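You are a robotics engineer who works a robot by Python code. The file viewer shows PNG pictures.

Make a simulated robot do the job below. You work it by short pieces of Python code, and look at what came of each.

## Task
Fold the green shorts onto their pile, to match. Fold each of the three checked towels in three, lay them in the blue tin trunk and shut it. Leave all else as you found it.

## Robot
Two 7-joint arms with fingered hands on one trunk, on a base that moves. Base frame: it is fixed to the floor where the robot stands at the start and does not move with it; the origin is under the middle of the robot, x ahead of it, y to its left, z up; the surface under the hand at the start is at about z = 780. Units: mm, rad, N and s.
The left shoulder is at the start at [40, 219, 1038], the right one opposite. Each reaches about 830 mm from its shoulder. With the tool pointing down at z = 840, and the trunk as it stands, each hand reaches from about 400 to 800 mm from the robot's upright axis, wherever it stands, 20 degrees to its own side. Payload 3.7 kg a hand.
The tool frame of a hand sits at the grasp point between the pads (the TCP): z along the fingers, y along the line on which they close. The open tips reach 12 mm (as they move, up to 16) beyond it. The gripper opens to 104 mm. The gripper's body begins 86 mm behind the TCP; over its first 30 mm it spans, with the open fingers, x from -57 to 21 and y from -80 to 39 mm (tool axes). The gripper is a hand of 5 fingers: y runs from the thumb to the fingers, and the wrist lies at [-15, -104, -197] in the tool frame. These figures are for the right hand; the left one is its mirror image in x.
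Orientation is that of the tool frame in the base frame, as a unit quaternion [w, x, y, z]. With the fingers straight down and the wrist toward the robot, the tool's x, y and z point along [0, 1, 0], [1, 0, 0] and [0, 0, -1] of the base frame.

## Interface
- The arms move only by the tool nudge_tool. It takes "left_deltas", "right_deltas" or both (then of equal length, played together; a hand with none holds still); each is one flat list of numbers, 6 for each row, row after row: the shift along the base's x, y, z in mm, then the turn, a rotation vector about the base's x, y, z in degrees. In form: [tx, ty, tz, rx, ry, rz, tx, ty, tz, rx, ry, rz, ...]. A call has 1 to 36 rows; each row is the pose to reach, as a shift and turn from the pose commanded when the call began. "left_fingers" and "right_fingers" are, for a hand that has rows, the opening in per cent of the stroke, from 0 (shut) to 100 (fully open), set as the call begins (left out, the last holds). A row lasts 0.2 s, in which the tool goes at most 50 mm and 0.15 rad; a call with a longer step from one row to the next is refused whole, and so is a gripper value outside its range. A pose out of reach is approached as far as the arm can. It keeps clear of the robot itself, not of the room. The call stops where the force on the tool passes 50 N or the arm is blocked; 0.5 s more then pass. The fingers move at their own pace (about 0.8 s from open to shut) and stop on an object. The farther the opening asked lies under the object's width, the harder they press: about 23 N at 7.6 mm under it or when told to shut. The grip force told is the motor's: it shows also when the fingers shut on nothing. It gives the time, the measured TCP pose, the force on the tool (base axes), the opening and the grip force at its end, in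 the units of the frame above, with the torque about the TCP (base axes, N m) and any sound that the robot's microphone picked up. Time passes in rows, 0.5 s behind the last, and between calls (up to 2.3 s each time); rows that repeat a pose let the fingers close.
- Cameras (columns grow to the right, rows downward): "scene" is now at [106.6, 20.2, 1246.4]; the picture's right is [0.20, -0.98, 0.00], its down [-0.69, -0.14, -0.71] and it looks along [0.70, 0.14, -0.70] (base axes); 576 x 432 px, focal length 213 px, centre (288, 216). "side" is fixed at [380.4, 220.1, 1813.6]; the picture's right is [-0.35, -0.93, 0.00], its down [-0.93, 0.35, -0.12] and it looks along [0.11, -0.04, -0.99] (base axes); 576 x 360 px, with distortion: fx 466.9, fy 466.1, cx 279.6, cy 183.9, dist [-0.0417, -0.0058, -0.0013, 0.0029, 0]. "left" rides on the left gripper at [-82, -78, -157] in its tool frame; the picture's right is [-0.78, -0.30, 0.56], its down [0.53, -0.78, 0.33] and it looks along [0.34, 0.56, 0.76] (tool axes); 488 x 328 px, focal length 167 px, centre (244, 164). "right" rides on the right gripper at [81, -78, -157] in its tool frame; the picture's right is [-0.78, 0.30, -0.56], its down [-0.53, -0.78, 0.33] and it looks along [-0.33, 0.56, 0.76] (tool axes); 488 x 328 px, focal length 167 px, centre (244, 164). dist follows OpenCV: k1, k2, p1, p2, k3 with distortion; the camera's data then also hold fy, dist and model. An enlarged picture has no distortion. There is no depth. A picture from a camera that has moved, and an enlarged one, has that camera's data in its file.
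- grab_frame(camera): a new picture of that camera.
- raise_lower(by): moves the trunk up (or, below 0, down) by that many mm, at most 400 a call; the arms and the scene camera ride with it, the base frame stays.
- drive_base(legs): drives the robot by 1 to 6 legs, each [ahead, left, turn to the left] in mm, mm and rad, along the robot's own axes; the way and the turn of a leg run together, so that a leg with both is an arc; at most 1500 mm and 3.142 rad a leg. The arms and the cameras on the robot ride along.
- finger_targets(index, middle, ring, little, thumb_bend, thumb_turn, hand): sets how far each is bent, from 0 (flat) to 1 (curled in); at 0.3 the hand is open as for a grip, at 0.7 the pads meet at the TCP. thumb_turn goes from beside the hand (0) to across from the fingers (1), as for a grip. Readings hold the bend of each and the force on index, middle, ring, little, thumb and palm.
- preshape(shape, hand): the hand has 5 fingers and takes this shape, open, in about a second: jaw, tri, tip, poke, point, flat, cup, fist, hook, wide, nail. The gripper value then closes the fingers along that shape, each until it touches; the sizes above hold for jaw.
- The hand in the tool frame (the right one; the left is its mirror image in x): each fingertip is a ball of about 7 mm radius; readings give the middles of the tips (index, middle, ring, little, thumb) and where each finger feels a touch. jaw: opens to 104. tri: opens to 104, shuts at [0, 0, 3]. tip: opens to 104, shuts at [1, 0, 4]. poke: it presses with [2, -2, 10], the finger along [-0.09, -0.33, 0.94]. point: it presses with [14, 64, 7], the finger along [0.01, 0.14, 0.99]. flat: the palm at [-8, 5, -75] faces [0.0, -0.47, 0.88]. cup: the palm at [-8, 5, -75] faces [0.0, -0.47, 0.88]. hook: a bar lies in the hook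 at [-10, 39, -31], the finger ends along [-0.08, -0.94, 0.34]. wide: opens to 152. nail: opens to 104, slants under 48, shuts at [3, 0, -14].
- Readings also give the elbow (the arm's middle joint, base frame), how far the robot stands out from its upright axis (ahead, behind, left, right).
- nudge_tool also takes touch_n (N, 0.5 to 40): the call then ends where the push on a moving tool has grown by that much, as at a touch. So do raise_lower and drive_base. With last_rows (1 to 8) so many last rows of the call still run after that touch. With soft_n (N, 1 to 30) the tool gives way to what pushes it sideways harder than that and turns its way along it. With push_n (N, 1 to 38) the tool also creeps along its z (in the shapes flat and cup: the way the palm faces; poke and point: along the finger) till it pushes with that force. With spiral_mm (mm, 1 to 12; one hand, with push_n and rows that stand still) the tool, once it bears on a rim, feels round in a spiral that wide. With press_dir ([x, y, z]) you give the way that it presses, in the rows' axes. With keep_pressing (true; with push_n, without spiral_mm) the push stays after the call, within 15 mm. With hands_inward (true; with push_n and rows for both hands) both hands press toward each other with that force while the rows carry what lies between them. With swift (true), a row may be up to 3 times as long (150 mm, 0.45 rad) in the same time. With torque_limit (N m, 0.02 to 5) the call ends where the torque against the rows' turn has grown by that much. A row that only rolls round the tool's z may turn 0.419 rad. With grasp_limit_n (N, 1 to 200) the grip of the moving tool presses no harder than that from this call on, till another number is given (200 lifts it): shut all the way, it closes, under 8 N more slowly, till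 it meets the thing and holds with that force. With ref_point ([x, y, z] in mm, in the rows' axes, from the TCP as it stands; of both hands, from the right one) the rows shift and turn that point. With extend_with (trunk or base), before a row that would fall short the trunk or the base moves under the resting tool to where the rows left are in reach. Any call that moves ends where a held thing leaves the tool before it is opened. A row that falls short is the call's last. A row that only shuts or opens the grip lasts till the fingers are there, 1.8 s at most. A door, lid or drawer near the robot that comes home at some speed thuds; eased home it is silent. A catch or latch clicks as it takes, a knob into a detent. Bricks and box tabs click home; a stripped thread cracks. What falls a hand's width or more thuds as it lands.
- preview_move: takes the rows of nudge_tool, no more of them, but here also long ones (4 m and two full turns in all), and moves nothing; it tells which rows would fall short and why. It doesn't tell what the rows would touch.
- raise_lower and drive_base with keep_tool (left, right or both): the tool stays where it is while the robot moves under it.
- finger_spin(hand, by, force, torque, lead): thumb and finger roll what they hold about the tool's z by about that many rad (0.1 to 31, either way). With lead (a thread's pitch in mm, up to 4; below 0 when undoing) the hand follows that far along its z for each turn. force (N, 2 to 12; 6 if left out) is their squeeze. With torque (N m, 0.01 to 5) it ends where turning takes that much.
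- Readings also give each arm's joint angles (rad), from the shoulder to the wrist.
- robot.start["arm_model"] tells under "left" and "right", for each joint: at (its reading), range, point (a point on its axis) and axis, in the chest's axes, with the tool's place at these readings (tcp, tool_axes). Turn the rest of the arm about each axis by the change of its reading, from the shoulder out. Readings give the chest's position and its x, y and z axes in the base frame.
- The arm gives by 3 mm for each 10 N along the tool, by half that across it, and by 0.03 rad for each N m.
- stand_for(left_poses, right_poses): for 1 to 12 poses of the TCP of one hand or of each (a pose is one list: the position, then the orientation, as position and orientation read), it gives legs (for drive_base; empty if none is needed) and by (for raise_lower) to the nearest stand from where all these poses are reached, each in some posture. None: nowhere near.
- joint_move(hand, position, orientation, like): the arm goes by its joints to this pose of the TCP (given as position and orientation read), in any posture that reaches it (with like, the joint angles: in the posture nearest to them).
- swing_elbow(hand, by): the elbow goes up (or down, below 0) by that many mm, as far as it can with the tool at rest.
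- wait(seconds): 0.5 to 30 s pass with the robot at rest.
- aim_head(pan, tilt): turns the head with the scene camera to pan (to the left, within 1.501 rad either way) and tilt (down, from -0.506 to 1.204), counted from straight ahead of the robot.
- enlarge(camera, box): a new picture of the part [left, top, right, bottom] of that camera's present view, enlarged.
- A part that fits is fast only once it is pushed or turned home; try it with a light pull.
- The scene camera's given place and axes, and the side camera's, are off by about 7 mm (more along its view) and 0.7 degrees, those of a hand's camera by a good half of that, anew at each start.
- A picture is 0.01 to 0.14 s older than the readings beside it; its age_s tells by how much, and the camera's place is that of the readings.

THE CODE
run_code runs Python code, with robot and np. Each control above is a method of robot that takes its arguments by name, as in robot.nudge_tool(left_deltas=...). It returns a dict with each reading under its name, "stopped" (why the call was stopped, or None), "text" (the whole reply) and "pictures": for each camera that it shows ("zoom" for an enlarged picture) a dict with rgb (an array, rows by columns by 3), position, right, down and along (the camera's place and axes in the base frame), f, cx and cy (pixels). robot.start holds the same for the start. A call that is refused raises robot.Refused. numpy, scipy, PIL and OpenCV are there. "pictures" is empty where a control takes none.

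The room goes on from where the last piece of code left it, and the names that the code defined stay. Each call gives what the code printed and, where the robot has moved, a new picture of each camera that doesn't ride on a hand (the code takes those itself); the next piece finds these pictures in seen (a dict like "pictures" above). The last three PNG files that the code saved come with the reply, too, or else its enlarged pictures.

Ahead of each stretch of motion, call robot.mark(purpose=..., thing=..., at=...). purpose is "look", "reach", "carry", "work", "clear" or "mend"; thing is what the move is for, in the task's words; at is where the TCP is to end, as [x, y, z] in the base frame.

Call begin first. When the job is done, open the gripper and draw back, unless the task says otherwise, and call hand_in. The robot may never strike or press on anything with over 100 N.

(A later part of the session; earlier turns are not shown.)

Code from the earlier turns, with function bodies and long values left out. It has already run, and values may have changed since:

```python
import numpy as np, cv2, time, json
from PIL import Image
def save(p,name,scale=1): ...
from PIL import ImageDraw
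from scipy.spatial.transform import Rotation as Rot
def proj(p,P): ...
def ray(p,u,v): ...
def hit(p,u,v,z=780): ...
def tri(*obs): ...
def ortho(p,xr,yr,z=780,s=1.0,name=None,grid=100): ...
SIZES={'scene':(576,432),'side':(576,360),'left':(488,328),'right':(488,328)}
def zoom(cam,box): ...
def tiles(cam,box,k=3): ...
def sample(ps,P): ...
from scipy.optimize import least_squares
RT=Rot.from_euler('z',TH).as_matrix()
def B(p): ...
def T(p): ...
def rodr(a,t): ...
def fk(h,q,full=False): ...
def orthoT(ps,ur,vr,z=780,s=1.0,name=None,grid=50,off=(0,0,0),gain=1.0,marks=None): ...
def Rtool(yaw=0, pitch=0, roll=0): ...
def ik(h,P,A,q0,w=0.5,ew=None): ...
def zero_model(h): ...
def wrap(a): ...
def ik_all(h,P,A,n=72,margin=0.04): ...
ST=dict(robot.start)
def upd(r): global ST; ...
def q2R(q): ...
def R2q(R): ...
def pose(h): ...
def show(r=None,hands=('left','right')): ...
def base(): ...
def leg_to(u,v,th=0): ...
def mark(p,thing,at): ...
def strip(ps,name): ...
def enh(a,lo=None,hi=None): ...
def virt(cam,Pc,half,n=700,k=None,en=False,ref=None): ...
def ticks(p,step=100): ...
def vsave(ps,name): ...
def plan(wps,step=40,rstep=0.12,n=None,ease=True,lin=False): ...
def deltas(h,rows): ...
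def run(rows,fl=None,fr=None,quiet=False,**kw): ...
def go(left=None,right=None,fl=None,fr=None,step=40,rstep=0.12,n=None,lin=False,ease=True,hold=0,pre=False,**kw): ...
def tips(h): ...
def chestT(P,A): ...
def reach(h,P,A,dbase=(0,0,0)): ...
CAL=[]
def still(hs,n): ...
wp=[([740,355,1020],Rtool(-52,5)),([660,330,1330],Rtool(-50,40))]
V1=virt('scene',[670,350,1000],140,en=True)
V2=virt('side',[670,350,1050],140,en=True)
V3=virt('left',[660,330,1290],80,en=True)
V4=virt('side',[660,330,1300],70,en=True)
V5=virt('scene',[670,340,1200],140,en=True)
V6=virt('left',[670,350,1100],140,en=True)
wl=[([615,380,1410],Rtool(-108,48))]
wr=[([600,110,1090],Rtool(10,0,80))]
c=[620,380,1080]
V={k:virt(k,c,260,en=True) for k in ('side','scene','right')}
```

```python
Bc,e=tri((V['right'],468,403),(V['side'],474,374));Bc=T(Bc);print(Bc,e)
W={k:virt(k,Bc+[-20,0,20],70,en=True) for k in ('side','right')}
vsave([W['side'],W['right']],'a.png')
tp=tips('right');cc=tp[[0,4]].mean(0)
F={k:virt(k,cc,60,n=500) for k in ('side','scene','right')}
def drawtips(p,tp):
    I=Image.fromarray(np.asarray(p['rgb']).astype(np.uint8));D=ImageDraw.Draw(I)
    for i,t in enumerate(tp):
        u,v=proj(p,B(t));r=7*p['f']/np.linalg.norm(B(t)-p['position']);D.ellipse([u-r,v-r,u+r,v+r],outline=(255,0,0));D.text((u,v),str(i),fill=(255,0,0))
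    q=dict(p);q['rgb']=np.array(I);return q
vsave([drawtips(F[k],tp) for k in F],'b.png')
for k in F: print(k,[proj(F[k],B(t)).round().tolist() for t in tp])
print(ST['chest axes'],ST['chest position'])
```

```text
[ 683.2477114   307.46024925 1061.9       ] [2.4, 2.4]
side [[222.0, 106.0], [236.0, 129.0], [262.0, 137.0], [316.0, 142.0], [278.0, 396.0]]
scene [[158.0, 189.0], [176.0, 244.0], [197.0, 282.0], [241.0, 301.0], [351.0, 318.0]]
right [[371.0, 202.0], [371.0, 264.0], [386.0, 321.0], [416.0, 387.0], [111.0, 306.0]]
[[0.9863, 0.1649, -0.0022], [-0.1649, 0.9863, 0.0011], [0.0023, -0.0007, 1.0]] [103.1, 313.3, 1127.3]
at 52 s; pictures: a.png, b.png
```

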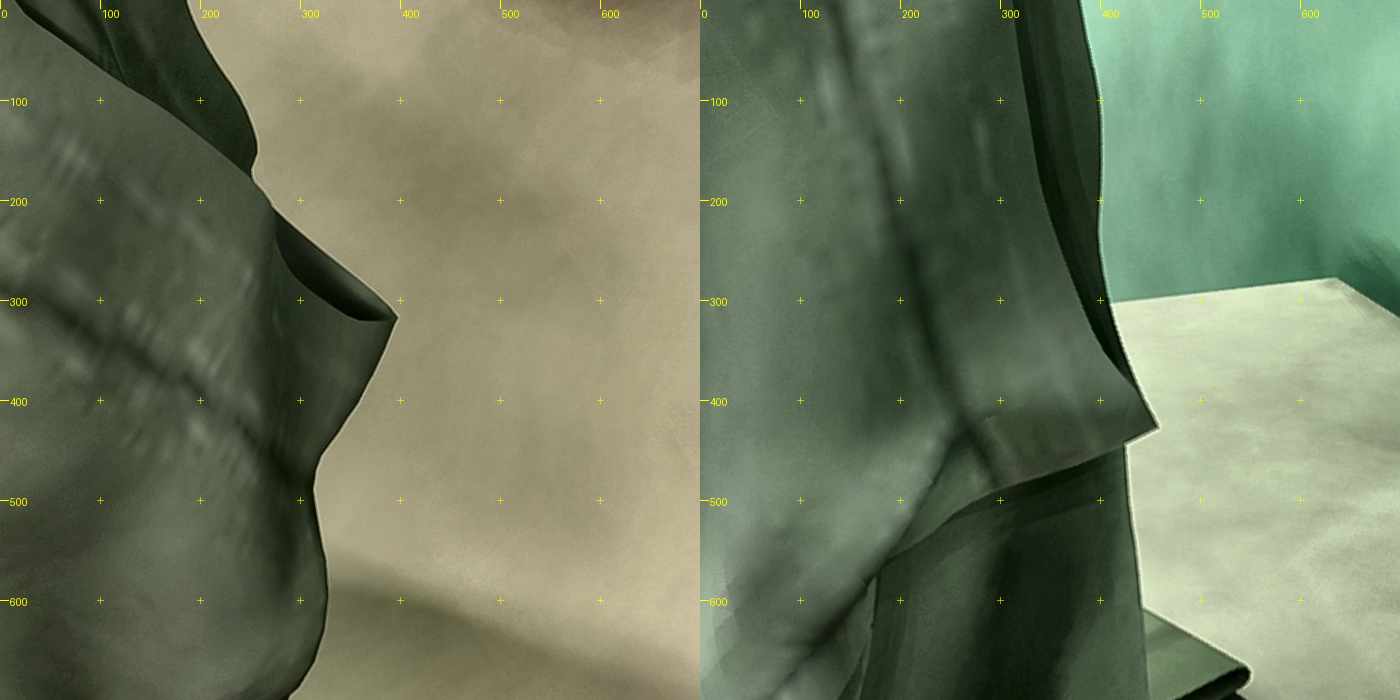

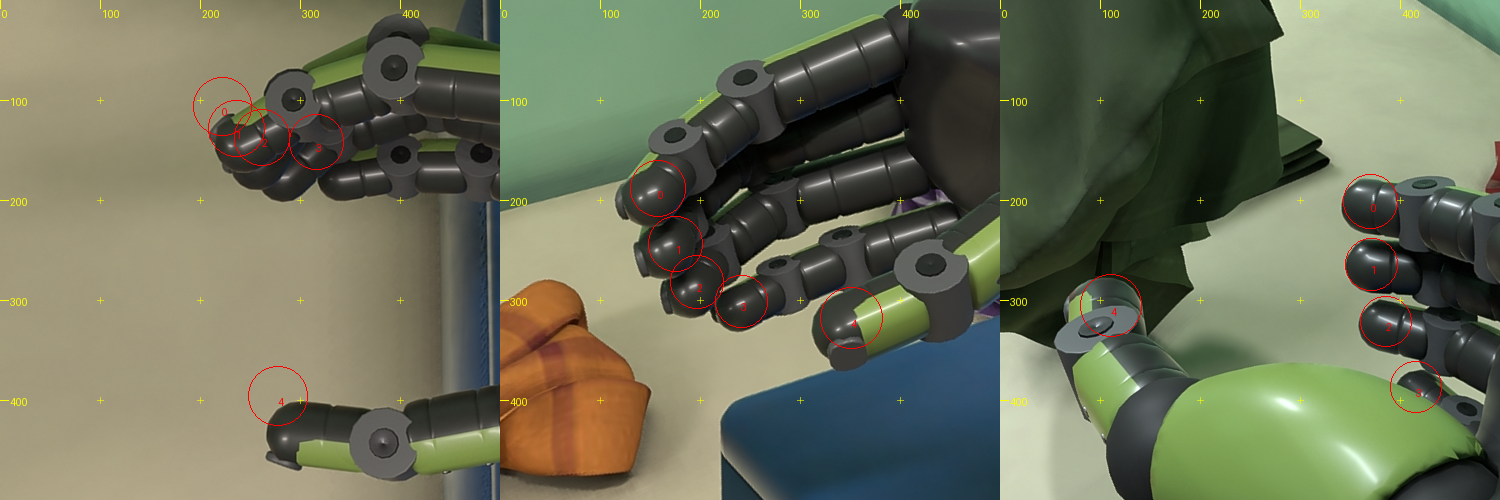

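```python
obs2={'side':{0:(245,146),4:(296,432)},'scene':{0:(152,197),1:(167,250),3:(237,308),4:(343,319)},'right':{0:(371,205),1:(371,267),2:(387,324),4:(110,308)}}
for c in obs2:
    for i,uv in obs2[c].items(): CAL.append((c,{k:v for k,v in F[c].items() if k!='rgb'},uv,tp[i].copy(),dict(ST)))
def camframe(cam,st=None):
    st=st or ST
    if cam=='side': return np.eye(3)
    if cam=='scene':
        pan,tilt=st['head pan, tilt']; return np.array(st['chest axes']).T@Rot.from_euler('ZY',[pan,tilt]).as_matrix()
    return q2R(st[cam+'_orientation'])
CP={c:np.zeros(6) for c in SIZES}
def corr(p,cam,st=None,x=None):
    x=CP[cam] if x is None else x; Rc=camframe(cam,st); Rr=Rot.from_rotvec(Rc@x[3:]).as_matrix(); q=dict(p)
    q['position']=np.asarray(p['position'])+Rc@x[:3]
    for k in ('right','down','along'): q[k]=Rr@np.asarray(p[k])
    q['x']=x.copy();q['cam']=cam
    return q
def fit(cam,items=None):
    it=[o for o in (items or CAL) if o[0]==cam]
    sp,sr=(7,0.012) if cam in('side','scene') else (4,0.007)
    def f(x):
        res=[]
        for c,p,uv,P,st in it:
            q=corr(p,cam,st,x-p.get('x',np.zeros(6))); L=np.linalg.norm(B(P)-q['position'])
            res+=list((proj(q,B(P))-uv)*L/q['f']/1.2)
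        return np.r_[res,x[:3]/sp,x[3:]/sr]
    r=least_squares(f,np.zeros(6),x_scale=[1,1,1,.002,.002,.002]); CP[cam]=r.x; print(cam,r.x[:3].round(1),np.degrees(r.x[3:]).round(2),'res mm',(r.fun[:-6]*1.2).round(1))
for c in SIZES: fit(c)
def zoom(cam,box): return corr(robot.enlarge(camera=cam,box=[int(b) for b in box])['pictures']['zoom'],cam)
def grab(cam): return corr(robot.grab_frame(camera=cam)['pictures'][cam],cam)
_virt=virt
def virt(cam,Pc,half,n=700,k=None,en=False):
    v=_virt(cam,Pc,half,n,k,en,ref=grab(cam)); v['x']=CP[cam].copy(); v['cam']=cam; return v
Ws,Wr=corr(W['side'],'side'),corr(W['right'],'right')
for a,b in (((398,317),(458,427)),((310,485),(303,487)),((275,235),(340,180))):
    X,e=tri((Ws,*a),(Wr,*b));print(T(X).round(1),e)
```

```text
scene [ 7.  -2.4 -0.3] [ 0.31 -0.54 -0.36] res mm [ 0.8 -0.9 -0.3  0.6 -0.6 -0.7  0.1  0.1 -0.7  0.2  0.9  0.9]
side [1.9 2.7 2. ] [ 0.26 -0.44  0.1 ] res mm [ 0.1 -0.  -0.7 -0.5  0.5  0.5]
left [ 3.7 -2.9 -0.7] [ 0.09  0.12 -0.03] res mm [-0.7 -0.4 -0.2  0.4  0.5 -0.1]
right [0.5 1.4 2.1] [-0.17 -0.03  0.45] res mm [ 0.5 -0.5  0.   0.4 -0.1 -0.6  0.1 -0.2 -0.1 -0.2 -0.3  0.6]
[ 691.8  314.3 1058.4] [1.0, 1.0]
[ 654.7  311.4 1050.8] [0.8, 0.8]
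[ 673.9  333.4 1109.3] [2.4, 2.4]
at 52 s; pictures: none, as the robot has not moved
```

```python
for y in (-120,-130,-140):
    print(y,[reach('left',[530,350,1400],Rtool(y,p)) for p in (35,48,60)])
for y in (30,45,60,70):
    print(y,[reach('right',[560,270,1065],Rtool(y,0,rl)) for rl in (70,80,90)],[reach('right',[640,200,1075],Rtool(y,0,rl)) for rl in (70,80,90)])
wl=[([530,350,1400],Rtool(-130,50))]; wr=[([650,160,1075],Rtool(45,0,85))]
go(left=wl,right=wr,pre=True);
```

```text
-120 [(15, 1260, 1378), (22, 1201, 1371), (26, 1153, 1365)]
-130 [None, (14, 1228, 1341), (24, 1174, 1354)]
-140 [None, None, (14, 1201, 1299)]
30 [(31, 881, 1296), (31, 866, 1276), (31, 853, 1254)] [(29, 928, 1283), (27, 913, 1251), (28, 899, 1231)]
45 [(25, 905, 1264), (23, 891, 1244), (25, 878, 1223)] [(21, 963, 1244), (22, 951, 1224), (22, 936, 1204)]
60 [(20, 935, 1255), (21, 922, 1233), (22, 908, 1212)] [(17, 1015, 1218), (17, 1006, 1195), (17, 990, 1173)]
70 [(17, 964, 1247), (18, 949, 1224), (19, 933, 1203)] [(11, 1081, 1190), (8, 1082, 1161), (2, 1077, 1118)]
8 rows: every row is in reach
left fingertips at the last pose, as now bent (base frame): [[457.0, 436.0, 1398.0], [472.0, 426.0, 1398.0], [487.0, 420.0, 1401.0], [505.0, 420.0, 1409.0], [469.0, 440.0, 1390.0]]
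right fingertips at the last pose, as now bent (base frame): [[630.0, 301.0, 1082.0], [631.0, 302.0, 1065.0], [635.0, 301.0, 1049.0], [647.0, 295.0, 1034.0], [591.0, 241.0, 1073.0]]
at 52 s; pictures: scene, side
```

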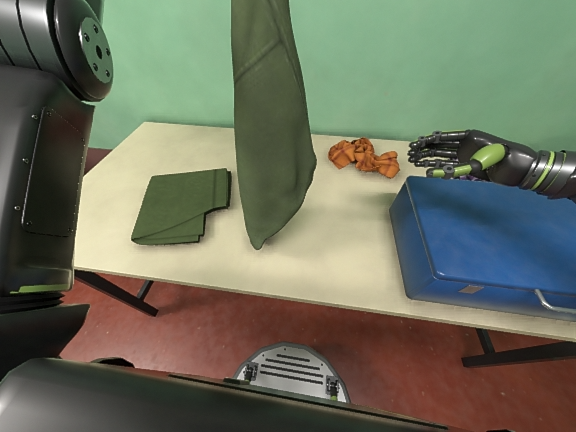

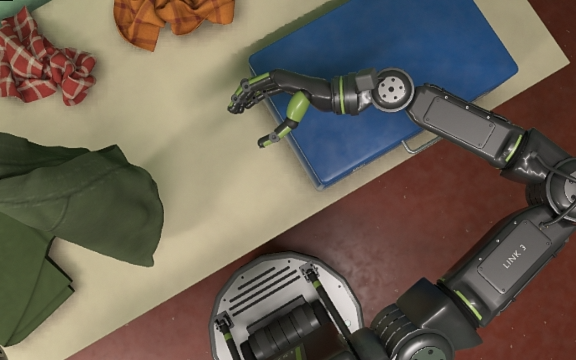

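```python
wl=[([530,350,1400],Rtool(-128,52))]; wr=[([650,185,1070],Rtool(48,0,85))]
mark('reach','green shorts',wr[-1][0])
r=go(left=wl,right=wr,fr=45,step=22,rstep=0.09)
c=[570,270,1070]
W={k:virt(k,c,100,en=True) for k in ('side','right','scene')}
vsave([W['side'],W['right']],'a.png');vsave([W['scene']],'b.png')
```

```text
STOPPED: stopped in row 10 (right hand): the arm was blocked; the commanded pose is now the measured one
left T [ 531.3  351.5 1399.8] z [-0.48 -0.64 -0.6 ] y [-0.36 -0.49  0.8 ] F [-0.3  0.2 -2.5] w 0.0 gf 22.7 ff [0.0, 0.0, 0.0, 0.1, 0.0, 0.0] el [ 476.  542. 1222.] q [ 1.98  0.11 -0.36  0.53  2.45 -1.87 -0.61]
right T [ 633.5  179.  1076.8] z [-0.54  0.75 -0.38] y [ 0.84  0.52 -0.17] F [-0.2 -0.7  0.2] w 46.8 gf 0.0 ff [0.0, 0.0, 0.1, 0.0, 0.1, 0.1] el [ 391. -163. 1149.] q [-1.18  2.25  1.24  1.48  2.88 -1.01  0.18]
["left joints allow a turn about the tool's z of: [0.0, -2.269]", "right joints allow a turn about the tool's z of: [1.222, 0.0]", 'stops so far: 1', 'stopped in row 10 (right hand): the arm was blocked; the commanded pose is now the measured one']
at 60 s; pictures: scene, side, a.png, b.png
```

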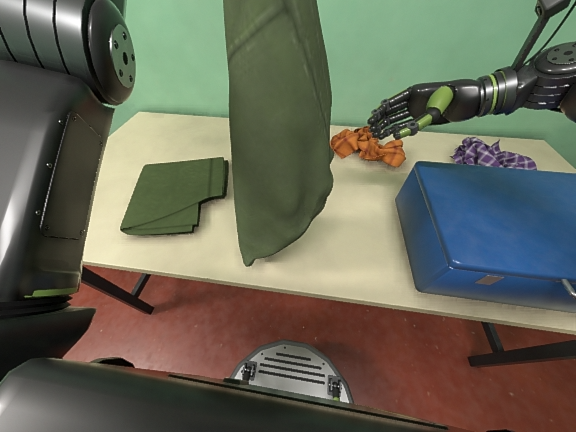

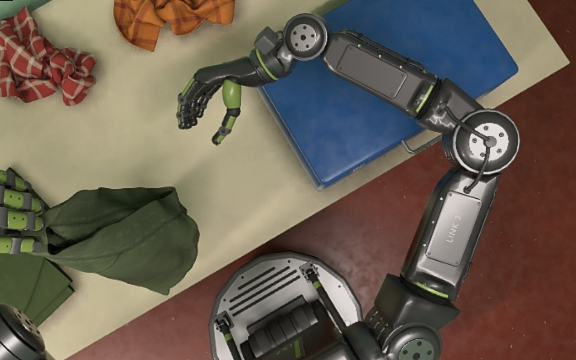

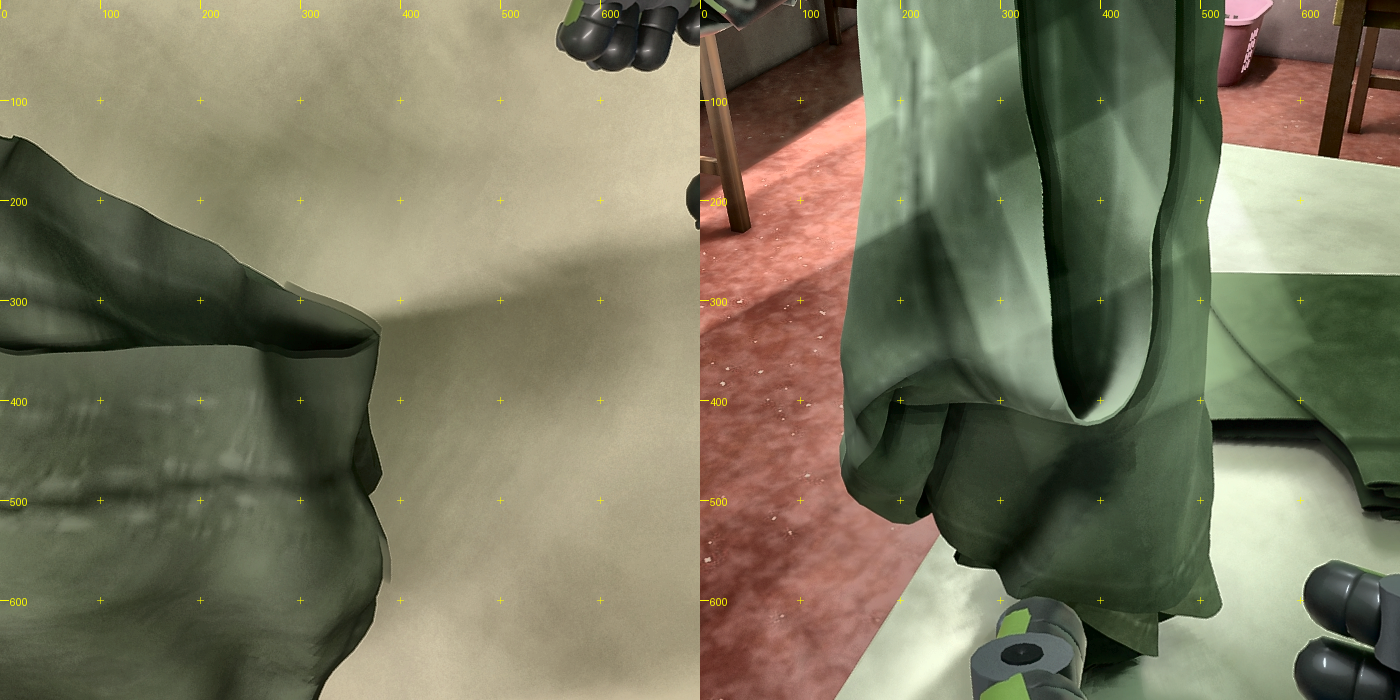

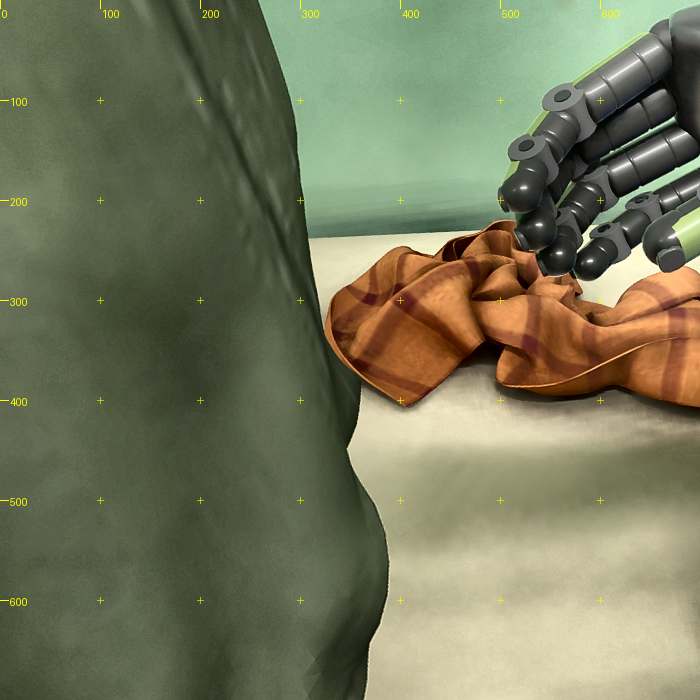

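```python
def fkT(h,q):
    C=np.array(ST['chest axes']).T;o=np.array(ST['chest position']);P,A,pts=fk(h,q,True)
    return T(C@P+o),RT.T@C@A,T(pts@C.T+o)
def sols(h,P,A):
    p,a=chestT(np.array(P,float),A); return [(s[0],s[1]+[0,0,ST['chest position'][2]],s[2]) for s in ik_all(h,p,a)]
def pick(h,P,A,ez,br=(0,0)):
    so=[s for s in sols(h,P,A) if s[2]==br]; sg=1 if h=='left' else -1
    return min(so,key=lambda s:abs(s[1][2]-ez)-0.3*sg*s[1][1])
print(base(),ST['trunk travel left (down, up)'])
Pt,At=np.array([640,180,1065.]),Rtool(35,0,85)
s=pick('right',Pt,At,1020);print(s)
q0=np.array(ST['right_joint angles'])
for t in np.linspace(0,1,9):
    P,A,pts=fkT('right',q0+(s[0]-q0)*t);print(P.round(),pts[3].round(),pts[5].round())
W={k:virt(k,[565,275,1060],70,en=True) for k in ('side','right')}
vsave([W['side'],W['right']],'a.png')
```

```text
(array([153.8, 293.2]), 0.001, 1077.2) [-314.0, 157.0]
(array([ 1.23971484,  0.85917998, -1.06919914,  1.42157081,  2.69301156,
       -1.08598327,  0.21842805]), array([ 251.19316223, -449.99570074, 1014.31009315]), (0, 0))
[ 633.  178. 1078.] [ 392. -164. 1152.] [ 653.  -30. 1158.]
[ 646.   71. 1099.] [ 328. -199. 1175.] [ 613. -129. 1192.]
[ 636.  -25. 1109.] [ 267. -225. 1164.] [ 559. -217. 1195.]
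[ 618.  -90. 1097.] [ 225. -241. 1126.] [ 514. -278. 1162.]
[ 610. -112. 1069.] [ 212. -246. 1073.] [ 498. -302. 1105.]
[ 620.  -86. 1042.] [ 231. -239. 1022.] [ 520. -285. 1049.]
[ 640.  -18. 1033.] [ 278. -222.  989.] [ 570. -230. 1019.]
[ 650.   78. 1045.] [ 341. -194.  984.] [ 627. -144. 1027.]
[ 640.  179. 1066.] [ 403. -158. 1013.] [ 668.  -43. 1068.]
at 60 s; pictures: a.png
```

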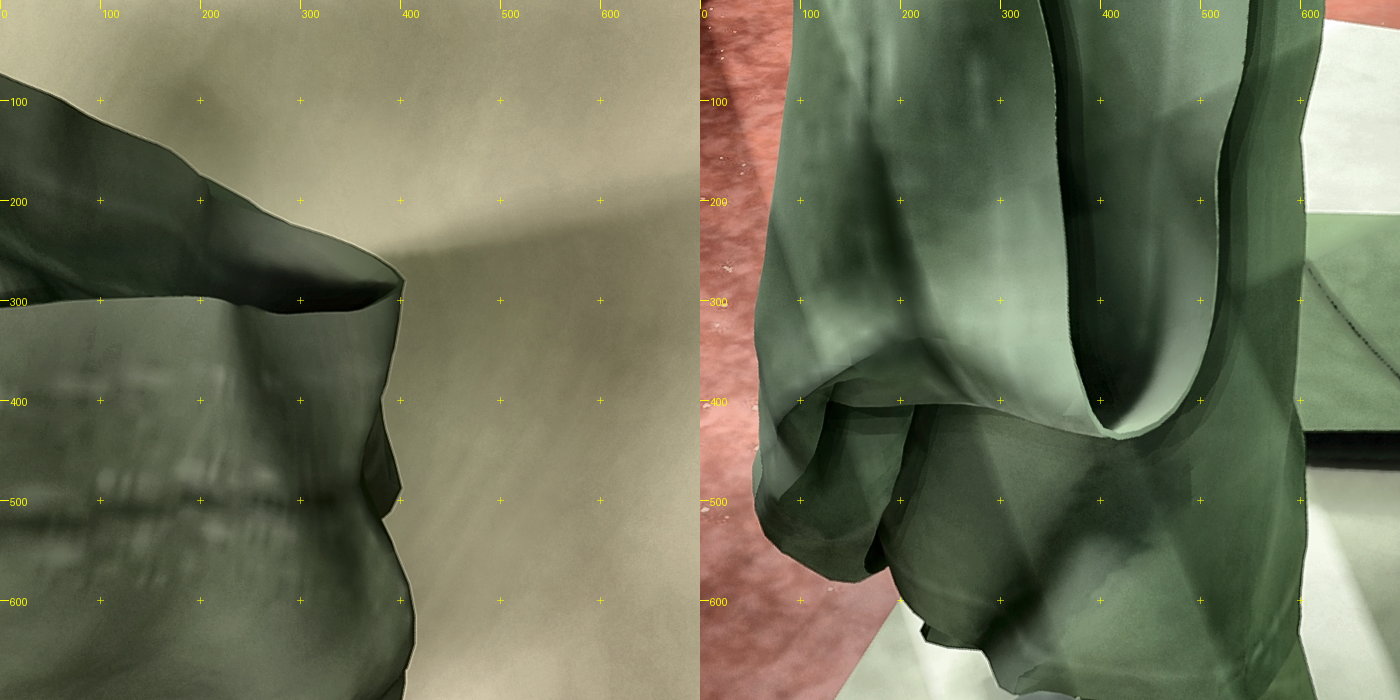

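```python
for a,b in (((404,282),(412,432)),((362,490),(250,403)),((215,297),(357,100))):
    X,e=tri((W['side'],*a),(W['right'],*b));print(T(X).round(1),e)
mark('mend','green shorts',[640,180,1075])
r=upd(robot.raise_lower(by=70,keep_tool='left'));show(r);print(base())
def jmove(h,P,A,ez):
    s=pick(h,P,A,ez);print('like',s[0].round(2),s[1].round())
    r=upd(robot.joint_move(hand=h,position=B(P).tolist(),orientation=R2q(RT@A),like=s[0].tolist()));show(r,(h,));return r
try: r=jmove('right',np.array([640,180,1075.]),Rtool(42,0,88),1030)
except robot.Refused as e: print('refused',e)
```

```text
[ 581.1  265.7 1050.4] [0.5, 0.5]
[ 540.7  276.4 1038.9] [0.8, 0.8]
[ 563.5  291.6 1107.9] [3.3, 3.3]
left T [ 532.1  351.5 1397.9] z [-0.48 -0.64 -0.6 ] y [-0.36 -0.49  0.8 ] F [ 0.8 -0.  -1.8] w 0.0 gf 23.3 ff [0.1, 0.0, 0.0, 0.0, 0.0, 0.0] el [ 500.  563. 1201.] q [ 1.68  0.19 -0.35  0.96  2.46 -1.75 -0.56]
right T [ 635.2  179.1 1145.9] z [-0.54  0.75 -0.38] y [ 0.84  0.52 -0.17] F [-0.5 -1.   0.6] w 46.8 gf 0.0 ff [0.0, 0.0, 0.0, 0.0, 0.0, 0.0] el [ 390. -161. 1225.] q [-1.18  2.25  1.24  1.48  2.88 -1.01  0.18]
(array([153.8, 293.2]), 0.001, 1147.4)
like [ 1.04  0.7  -0.88  1.24  2.58 -1.31  0.15] [ 264. -414. 1031.]
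right T [ 640.1  179.7 1075.3] z [-0.67  0.74 -0.03] y [0.74 0.67 0.  ] F [-0.6 -0.6 -0.3] w 46.8 gf 0.0 ff [0.0, 0.0, 0.0, 0.0, 0.0, 0.0] el [ 429. -135. 1154.] q [ 1.64  0.78 -1.96  1.25  0.24  1.23  2.8 ]
at 71 s; pictures: scene, side
```

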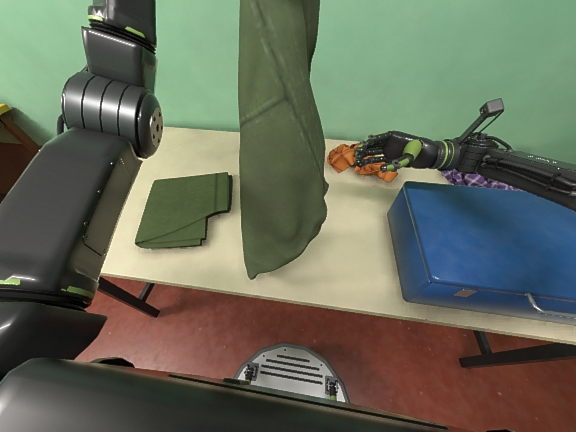

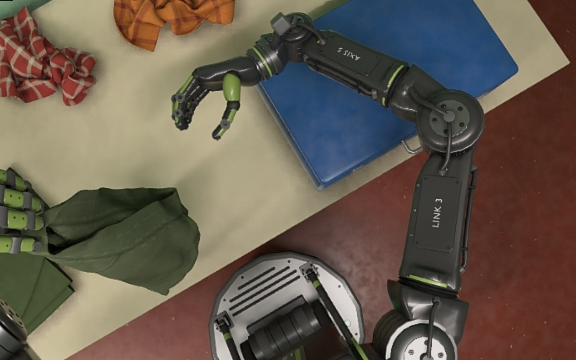

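```python
def feas(h,P,A,f):
    so=[s for s in sols(h,P,A) if f(s)]
    return '%4d-%4d'%(min(s[1][2] for s in so),max(s[1][2] for s in so)) if so else '    -    '
f1=lambda s: s[2]==(0,1) and s[0][6]>0
for P in ([555,275,1062],[560,110,1350],[560,110,1100],[860,110,800],[700,110,800]):
    print(P)
    for yaw in (0,25,50):
        for pit in (0,30):
            print('  yaw',yaw,'pitch',pit,[feas('right',P,Rtool(yaw,pit,rl),f1) for rl in (0,20,40,60,90)])
```

```text
[555, 275, 1062]
  yaw 0 pitch 0 ['    -    ', '    -    ', '    -    ', '    -    ', '1062-1230']
  yaw 0 pitch 30 ['    -    ', '    -    ', '    -    ', '    -    ', '    -    ']
  yaw 25 pitch 0 ['    -    ', '    -    ', '    -    ', '1254-1293', '1077-1231']
  yaw 25 pitch 30 ['    -    ', '    -    ', '    -    ', '1254-1274', '1057-1226']
  yaw 50 pitch 0 ['    -    ', '1371-1384', '1285-1333', '1202-1299', '1111-1234']
  yaw 50 pitch 30 [' 896- 900', '    -    ', '1256-1295', '1172-1256', '1075-1233']
[560, 110, 1350]
  yaw 0 pitch 0 ['    -    ', '    -    ', '    -    ', '1437-1437', '1432-1448']
  yaw 0 pitch 30 ['    -    ', '    -    ', '    -    ', '    -    ', '    -    ']
  yaw 25 pitch 0 ['    -    ', '1436-1436', '1432-1449', '1438-1447', '    -    ']
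  yaw 25 pitch 30 ['    -    ', '    -    ', '    -    ', '    -    ', '1435-1444']
  yaw 50 pitch 0 ['1386-1438', '1380-1440', '1373-1381', '    -    ', '    -    ']
  yaw 50 pitch 30 ['1316-1316', '1428-1443', '1441-1452', '1438-1448', '1438-1438']
[560, 110, 1100]
  yaw 0 pitch 0 ['    -    ', '    -    ', '    -    ', '1369-1416', '1118-1341']
  yaw 0 pitch 30 ['    -    ', '    -    ', '    -    ', '    -    ', '    -    ']
  yaw 25 pitch 0 ['    -    ', '    -    ', '1382-1405', '1341-1376', '1141-1198']
  yaw 25 pitch 30 ['    -    ', '    -    ', '1377-1415', '1361-1397', '1117-1117']
  yaw 50 pitch 0 ['    -    ', '1268-1404', '1218-1378', '1178-1261', '1148-1222']
  yaw 50 pitch 30 ['1406-1418', '1160-1411', '1155-1395', '1145-1366', '1141-1181']
[860, 110, 800]
  yaw 0 pitch 0 [' 993-1140', '1017-1124', '1006-1069', '    -    ', '    -    ']
  yaw 0 pitch 30 ['    -    ', ' 893- 905', ' 891-1097', ' 895-1065', ' 923- 990']
  yaw 25 pitch 0 ['1008-1118', '    -    ', '    -    ', '    -    ', '    -    ']
  yaw 25 pitch 30 [' 910-1119', ' 932-1093', ' 977-1036', '    -    ', '    -    ']
  yaw 50 pitch 0 ['    -    ', '    -    ', '    -    ', '    -    ', '    -    ']
  yaw 50 pitch 30 ['    -    ', '    -    ', '    -    ', '    -    ', '    -    ']
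[700, 110, 800]
  yaw 0 pitch 0 ['    -    ', '    -    ', ' 877-1168', ' 875-1121', ' 867-1034']
  yaw 0 pitch 30 ['    -    ', ' 840- 846', ' 840-1115', ' 841-1093', ' 833-1051']
  yaw 25 pitch 0 [' 871- 877', ' 883-1192', ' 899-1146', ' 922-1084', '    -    ']
  yaw 25 pitch 30 [' 836- 862', ' 840-1141', ' 845-1123', ' 850-1093', ' 856-1042']
  yaw 50 pitch 0 [' 887-1199', ' 921-1163', ' 979-1088', '    -    ', '    -    ']
  yaw 50 pitch 30 [' 856-1146', ' 872-1130', ' 891-1097', ' 914-1054', '    -    ']
at 71 s; pictures: none, as the robot has not moved
```

```python
def jpath(h,q0,q1,n=21):
    Ps=np.array([fkT(h,q0+(q1-q0)*t)[0] for t in np.linspace(0,1,n)])
    a,b=Ps[0],Ps[-1];d=b-a;t=np.clip((Ps-a)@d/max(d@d,1e-6),0,1);dev=np.linalg.norm(Ps-a-t[:,None]*d,axis=1).max()
    return dev,min(a[2],b[2])-Ps[:,2].min(),Ps
q0=np.array(ST['right_joint angles'])
for P,A in (([640,180,1075],Rtool(42,0,88)),([630,170,1075],Rtool(25,0,80)),([620,160,1085],Rtool(20,0,65)),([620,170,1085],Rtool(30,10,70))):
    print(P)
    for s in [s for s in sols('right',P,A) if s[2]==(0,0)][::2]:
        dev,sink,Ps=jpath('right',q0,s[0]); print('  ',s[0].round(2),s[1].round(),round(dev),round(sink),Ps[10].round(),Ps[:,1].max().round())
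```

```text
[640, 180, 1075]
   [ 0.81  0.22  0.05  1.25  1.78 -1.78  0.47] [ 277. -292.  948.] 257 0 [ 881.  219. 1154.] 239.0
   [ 0.82  0.12  0.19  1.25  1.65 -1.88  0.49] [ 282. -264.  947.] 269 0 [ 880.  231. 1179.] 251.0
   [ 1.88  0.63 -2.47  1.25 -2.5  -1.34 -0.58] [ 295. -398. 1212.] 320 183 [897.  17. 978.] 187.0
   [ 1.79  0.7  -2.27  1.25 -2.66 -1.28 -0.49] [ 289. -414. 1190.] 319 179 [897.  14. 985.] 185.0
   [ 1.15  0.76 -1.1   1.25  2.75 -1.26  0.06] [ 265. -426. 1056.] 246 90 [ 876.  115. 1050.] 189.0
   [ 1.04  0.7  -0.88  1.25  2.58 -1.31  0.15] [ 264. -415. 1031.] 243 78 [ 877.  130. 1061.] 194.0
   [ 0.95  0.63 -0.68  1.25  2.42 -1.37  0.24] [ 263. -399. 1008.] 241 66 [ 878.  146. 1073.] 199.0
   [ 0.89  0.55 -0.5   1.25  2.27 -1.45  0.31] [ 264. -379.  987.] 240 52 [ 879.  163. 1087.] 207.0
   [ 0.84  0.46 -0.33  1.25  2.13 -1.53  0.38] [ 266. -357.  971.] 242 37 [ 880.  180. 1103.] 214.0
   [ 0.82  0.37 -0.17  1.25  1.99 -1.63  0.42] [ 270. -332.  958.] 246 21 [ 880.  196. 1121.] 223.0
   [ 0.81  0.27 -0.03  1.25  1.85 -1.73  0.46] [ 274. -305.  950.] 252 5 [ 881.  212. 1142.] 233.0
[630, 170, 1075]
   [ 0.64  0.27  0.13  1.64  1.6  -1.62  0.63] [ 238. -307.  914.] 225 0 [ 823.  257. 1178.] 267.0
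   [ 0.66  0.14  0.25  1.64  1.48 -1.75  0.62] [ 248. -272.  913.] 242 0 [ 821.  274. 1202.] 284.0
   [ 0.7   0.03  0.37  1.64  1.36 -1.88  0.6 ] [ 258. -237.  917.] 261 0 [ 819.  287. 1230.] 299.0
   [ 2.06  0.89 -2.46  1.64 -2.57 -0.85 -0.65] [ 232. -460. 1231.] 279 174 [837.  18. 962.] 178.0
   [ 1.91  0.98 -2.22  1.64 -2.8  -0.79 -0.49] [ 224. -475. 1199.] 281 174 [838.  14. 965.] 178.0
   [ 1.11  1.02 -1.1   1.64  2.64 -0.83  0.15] [ 207. -482. 1075.] 199 46 [ 827.  116. 1093.] 184.0
   [ 0.93  0.95 -0.82  1.64  2.43 -0.91  0.29] [ 206. -470. 1040.] 193 37 [ 826.  132. 1098.] 189.0
   [ 0.8   0.85 -0.6   1.64  2.25 -1.    0.4 ] [ 207. -453. 1008.] 190 28 [ 825.  152. 1105.] 197.0
   [ 0.72  0.75 -0.41  1.64  2.09 -1.11  0.49] [ 210. -431.  980.] 190 19 [ 825.  173. 1114.] 206.0
   [ 0.67  0.63 -0.25  1.64  1.96 -1.23  0.55] [ 215. -404.  955.] 193 8 [ 825.  196. 1126.] 219.0
   [ 0.64  0.51 -0.11  1.64  1.83 -1.36  0.59] [ 221. -374.  936.] 200 0 [ 825.  217. 1140.] 234.0
   [ 0.63  0.39  0.01  1.64  1.71 -1.49  0.62] [ 229. -341.  922.] 211 0 [ 824.  238. 1157.] 250.0
[620, 160, 1085]
   [ 0.7   0.28  0.16  1.8   1.4  -1.75  0.69] [ 251. -311.  927.] 227 0 [ 801.  272. 1204.] 282.0
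   [ 0.73  0.15  0.27  1.8   1.29 -1.88  0.66] [ 262. -274.  926.] 247 0 [ 798.  289. 1227.] 300.0
   [ 2.18 -0.34  2.34  1.8  -1.26 -1.91 -1.13] [ 297. -129. 1309.] 760 0 [ 424. -133. 1755.] 305.0
   [ 2.27 -0.24  2.49  1.8  -1.37 -1.78 -1.16] [ 288. -158. 1335.] 796 0 [ 368. -184. 1751.] 292.0
   [ 1.65  1.15 -1.64  1.8   2.59 -0.66  0.2 ] [ 187. -503. 1157.] 188 6 [ 804.  111. 1137.] 181.0
   [ 1.33  1.13 -1.23  1.8   2.36 -0.75  0.37] [ 188. -501. 1117.] 182 1 [ 801.  121. 1135.] 183.0
   [ 1.08  1.07 -0.89  1.8   2.17 -0.86  0.5 ] [ 192. -492. 1079.] 178 0 [ 801.  135. 1134.] 188.0
   [ 0.9   0.97 -0.63  1.8   2.01 -0.98  0.59] [ 197. -477. 1043.] 176 0 [ 802.  153. 1136.] 196.0
   [ 0.79  0.86 -0.43  1.8   1.88 -1.11  0.65] [ 205. -456. 1010.] 177 0 [ 804.  174. 1141.] 206.0
   [ 0.73  0.74 -0.27  1.8   1.77 -1.25  0.68] [ 213. -430.  982.] 182 0 [ 804.  196. 1150.] 219.0
   [ 0.7   0.61 -0.13  1.8   1.66 -1.39  0.7 ] [ 223. -400.  959.] 191 0 [ 805.  219. 1161.] 236.0
   [ 0.68  0.48 -0.01  1.8   1.56 -1.53  0.71] [ 234. -366.  941.] 203 0 [ 804.  241. 1175.] 254.0
   [ 0.69  0.34  0.1   1.8   1.45 -1.68  0.7 ] [ 245. -330.  930.] 218 0 [ 802.  262. 1193.] 272.0
[620, 170, 1085]
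   [ 0.64  0.26  0.16  1.8   1.46 -1.65  0.65] [ 239. -307.  915.] 222 0 [ 796.  277. 1197.] 284.0
   [ 0.67  0.14  0.27  1.8   1.36 -1.79  0.63] [ 250. -269.  914.] 242 0 [ 794.  295. 1221.] 303.0
   [ 0.71  0.01  0.38  1.8   1.24 -1.92  0.59] [ 261. -232.  920.] 264 0 [ 790.  308. 1248.] 319.0
   [ 2.21 -0.24  2.5   1.8  -1.29 -1.86 -1.19] [ 298. -158. 1321.] 788 0 [ 392. -191. 1743.] 290.0
   [ 1.56  1.14 -1.6   1.8   2.77 -0.61  0.02] [ 190. -501. 1145.] 187 17 [ 806.  110. 1126.] 181.0
   [ 1.26  1.12 -1.21  1.8   2.5  -0.68  0.22] [ 189. -499. 1106.] 179 10 [ 802.  122. 1126.] 183.0
   [ 1.01  1.05 -0.88  1.8   2.28 -0.78  0.38] [ 191. -489. 1067.] 173 5 [ 800.  137. 1126.] 188.0
   [ 0.84  0.96 -0.62  1.8   2.11 -0.89  0.49] [ 194. -474. 1031.] 171 0 [ 800.  156. 1129.] 196.0
   [ 0.74  0.84 -0.42  1.8   1.96 -1.02  0.56] [ 199. -453.  998.] 171 0 [ 800.  177. 1134.] 207.0
   [ 0.67  0.72 -0.26  1.8   1.83 -1.16  0.61] [ 206. -426.  970.] 176 0 [ 800.  200. 1143.] 221.0
   [ 0.64  0.59 -0.13  1.8   1.72 -1.29  0.64] [ 214. -396.  947.] 185 0 [ 800.  223. 1154.] 237.0
   [ 0.63  0.46 -0.01  1.8   1.62 -1.43  0.66] [ 223. -362.  929.] 197 0 [ 799.  246. 1169.] 256.0
   [ 0.64  0.33  0.1   1.8   1.51 -1.58  0.66] [ 234. -325.  918.] 213 0 [ 798.  267. 1187.] 275.0
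at 71 s; pictures: none, as the robot has not moved
```

```python
mark('mend','green shorts',[620,170,1085])
try: r=jmove('right',np.array([620,170,1085.]),Rtool(30,10,70),1000)
except robot.Refused as e: print('refused',e)
W={k:virt(k,[565,275,1060],70,en=True) for k in ('side','right')}
vsave([W['side'],W['right']],'a.png')
```

```text
like [ 0.74  0.84 -0.42  1.8   1.96 -1.02  0.56] [ 199. -453.  998.]
right T [ 620.4  169.4 1083.8] z [-0.31  0.89 -0.34] y [0.93 0.35 0.07] F [-0.6  0.6 -0.1] w 46.8 gf 0.1 ff [0.0, 0.0, 0.1, 0.0, 0.0, 0.0] el [ 341. -194. 1060.] q [ 0.96  1.04 -0.81  1.8   2.25 -0.81  0.39]
at 74 s; pictures: scene, side, a.png
```

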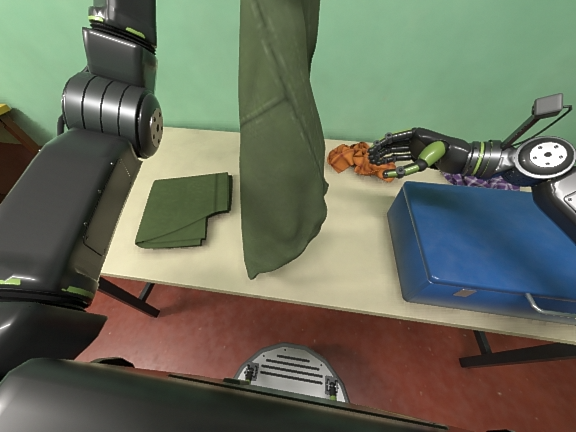

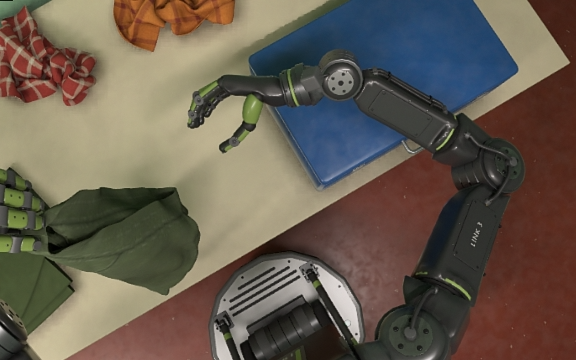

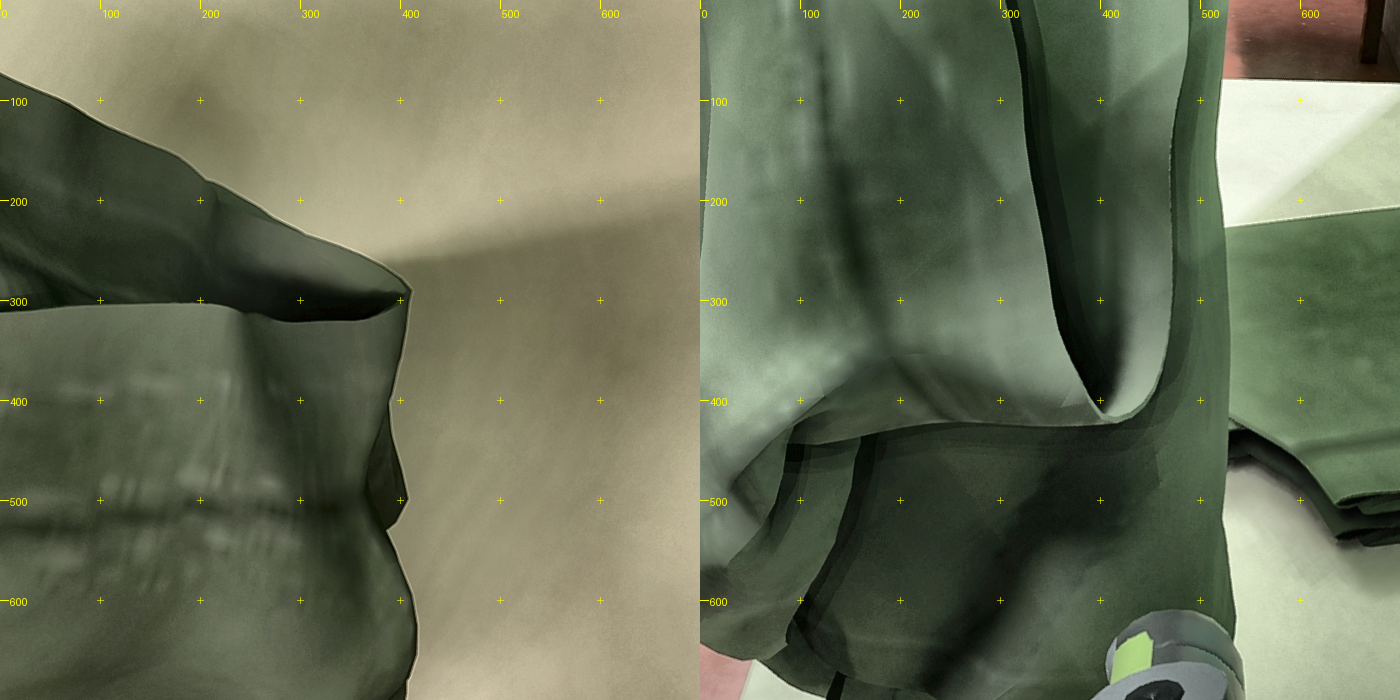

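```python
A=Rtool(55,0,77)
wr=[([622,240,1072],Rtool(48,3,75)),([600,270,1066],A),([555,281,1065],A)]
go(right=wr,pre=True)
mark('reach','green shorts',wr[-1][0])
r=go(right=wr,fr=58,step=22,rstep=0.09)
print(tips('right').round())
W={k:virt(k,[560,280,1062],70,en=True) for k in ('side','right')}
vsave([W['side'],W['right']],'a.png')
```

```text
8 rows: every row is in reach
right fingertips at the last pose, as now bent (base frame): [[507.0, 400.0, 1071.0], [511.0, 399.0, 1054.0], [518.0, 396.0, 1040.0], [533.0, 391.0, 1027.0], [483.0, 344.0, 1066.0]]
right T [ 553.8  281.8 1066.8] z [-0.8   0.56 -0.22] y [ 0.57  0.82 -0.  ] F [ 1.4 -0.3  0. ] w 59.0 gf 0.0 ff [0.0, 0.1, 0.1, 0.0, 0.0, 0.0] el [ 433.  -95. 1024.] q [ 1.06  0.6  -0.94  1.55  2.38 -1.21  0.25]
["right joints allow a turn about the tool's z of: [2.094, -1.571]", 'stops so far: 1']
[[ 571.  316. 1072.]
 [ 574.  313. 1055.]
 [ 580.  310. 1041.]
 [ 594.  303. 1027.]
 [ 530.  253. 1066.]]
at 79 s; pictures: scene, side, a.png
```

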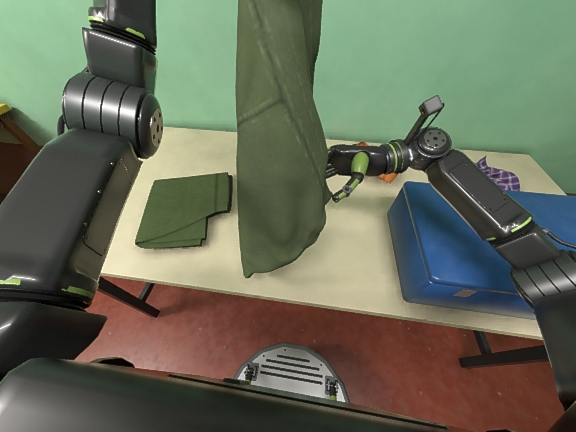

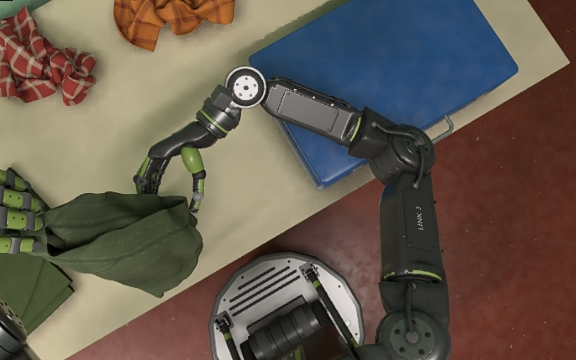

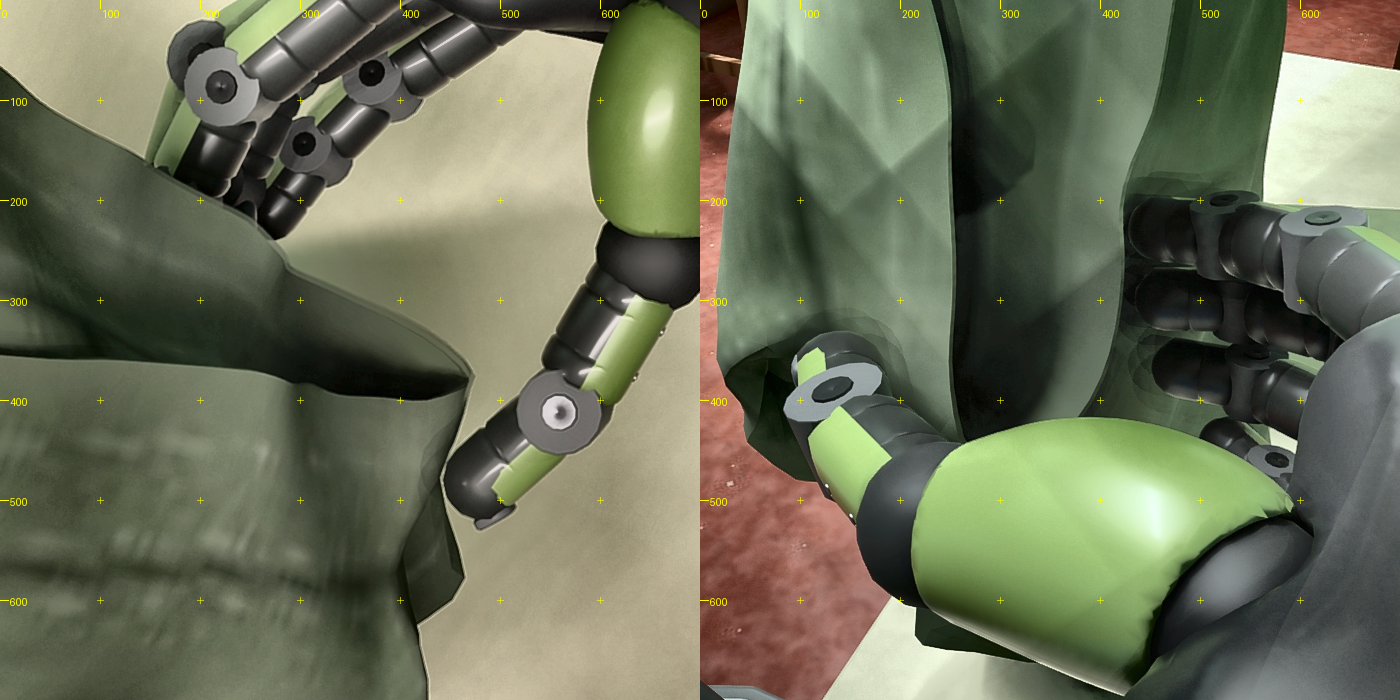

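```python
P,A=pose('right');Pt=np.array([538,273,1060.])
rows={'right':[(P+(Pt-P)*t,A) for t in (0.4,0.85,1,1,1)]}
r=run(rows,fr=0)
W={k:virt(k,Pt,70,en=True) for k in ('side','right')}
vsave([W['side'],W['right']],'a.png')
```

```text
right T [ 539.   273.8 1058.6] z [-0.8   0.56 -0.22] y [ 0.57  0.82 -0.  ] F [-0.1 -0.4  0. ] w 25.9 gf 0.1 ff [0.1, 0.0, 0.1, 0.0, 0.0, 0.0] el [ 422. -107. 1018.] q [ 1.01  0.65 -0.93  1.62  2.38 -1.19  0.25]
["right joints allow a turn about the tool's z of: [2.269, -1.571]", 'stops so far: 1']
at 84 s; pictures: scene, side, a.png
```

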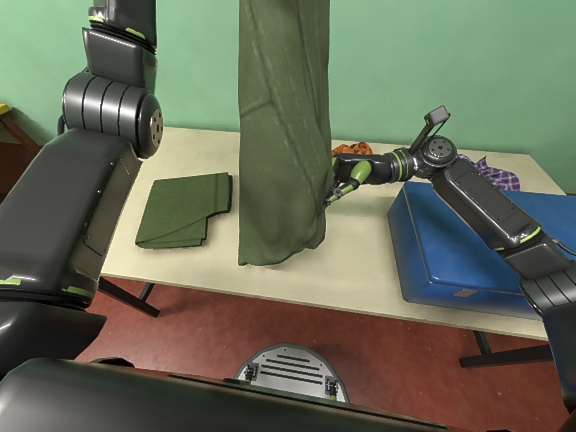

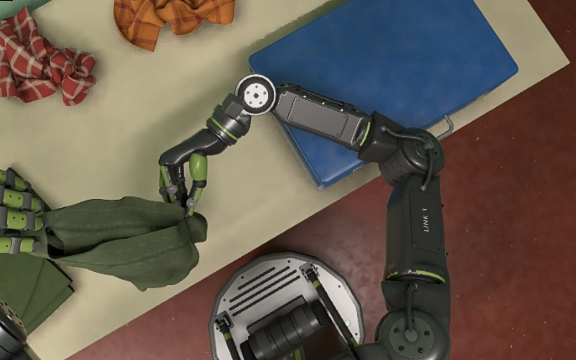

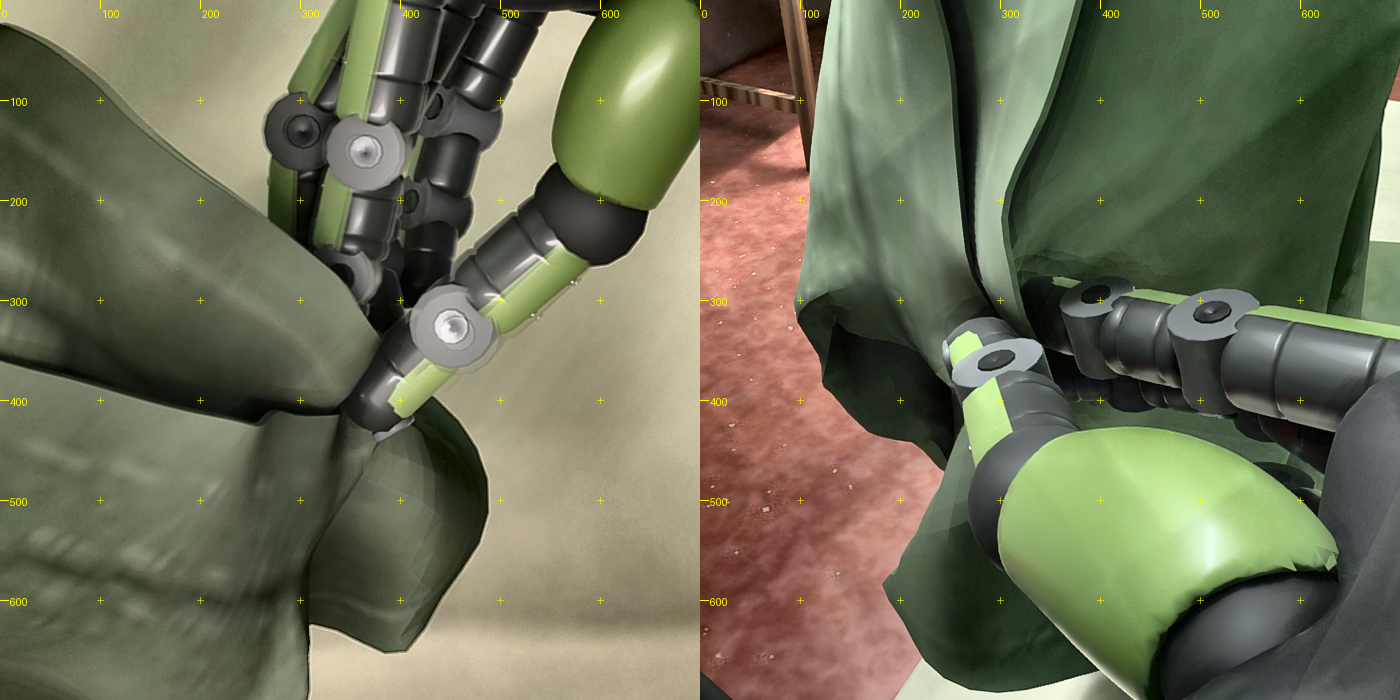

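```python
r=upd(robot.wait(seconds=0.5));show(r);print(tips('right').round(1),ST['right_bend'])
Pt=pose('right')[0]
W={k:virt(k,Pt,40,en=True) for k in ('side','right','scene')}
vsave([W['side'],W['right']],'a.png');vsave([W['scene']],'b.png')
```

```text
left T [ 532.2  352.6 1398.8] z [-0.48 -0.64 -0.6 ] y [-0.36 -0.49  0.8 ] F [ 0.3  0.2 -2.9] w 0.0 gf 23.7 ff [0.0, 0.0, 0.0, 0.0, 0.0, 0.0] el [ 501.  564. 1201.] q [ 1.68  0.19 -0.35  0.96  2.46 -1.75 -0.56]
right T [ 539.1  273.9 1058.6] z [-0.8   0.56 -0.22] y [ 0.57  0.82 -0.  ] F [ 1.  -0.3  0.2] w 0.0 gf 23.3 ff [0.0, 0.0, 0.1, 0.1, 0.1, 0.0] el [ 422. -107. 1018.] q [ 1.01  0.65 -0.93  1.62  2.38 -1.19  0.25]
[[ 535.1  278.3 1064.8]
 [ 537.6  278.1 1050.8]
 [ 543.2  270.7 1031.9]
 [ 557.3  263.  1018.9]
 [ 528.9  266.  1059.5]] [0.7, 0.71, 0.72, 0.72, 0.7, 1.0]
at 84 s; pictures: scene, side, a.png, b.png
```

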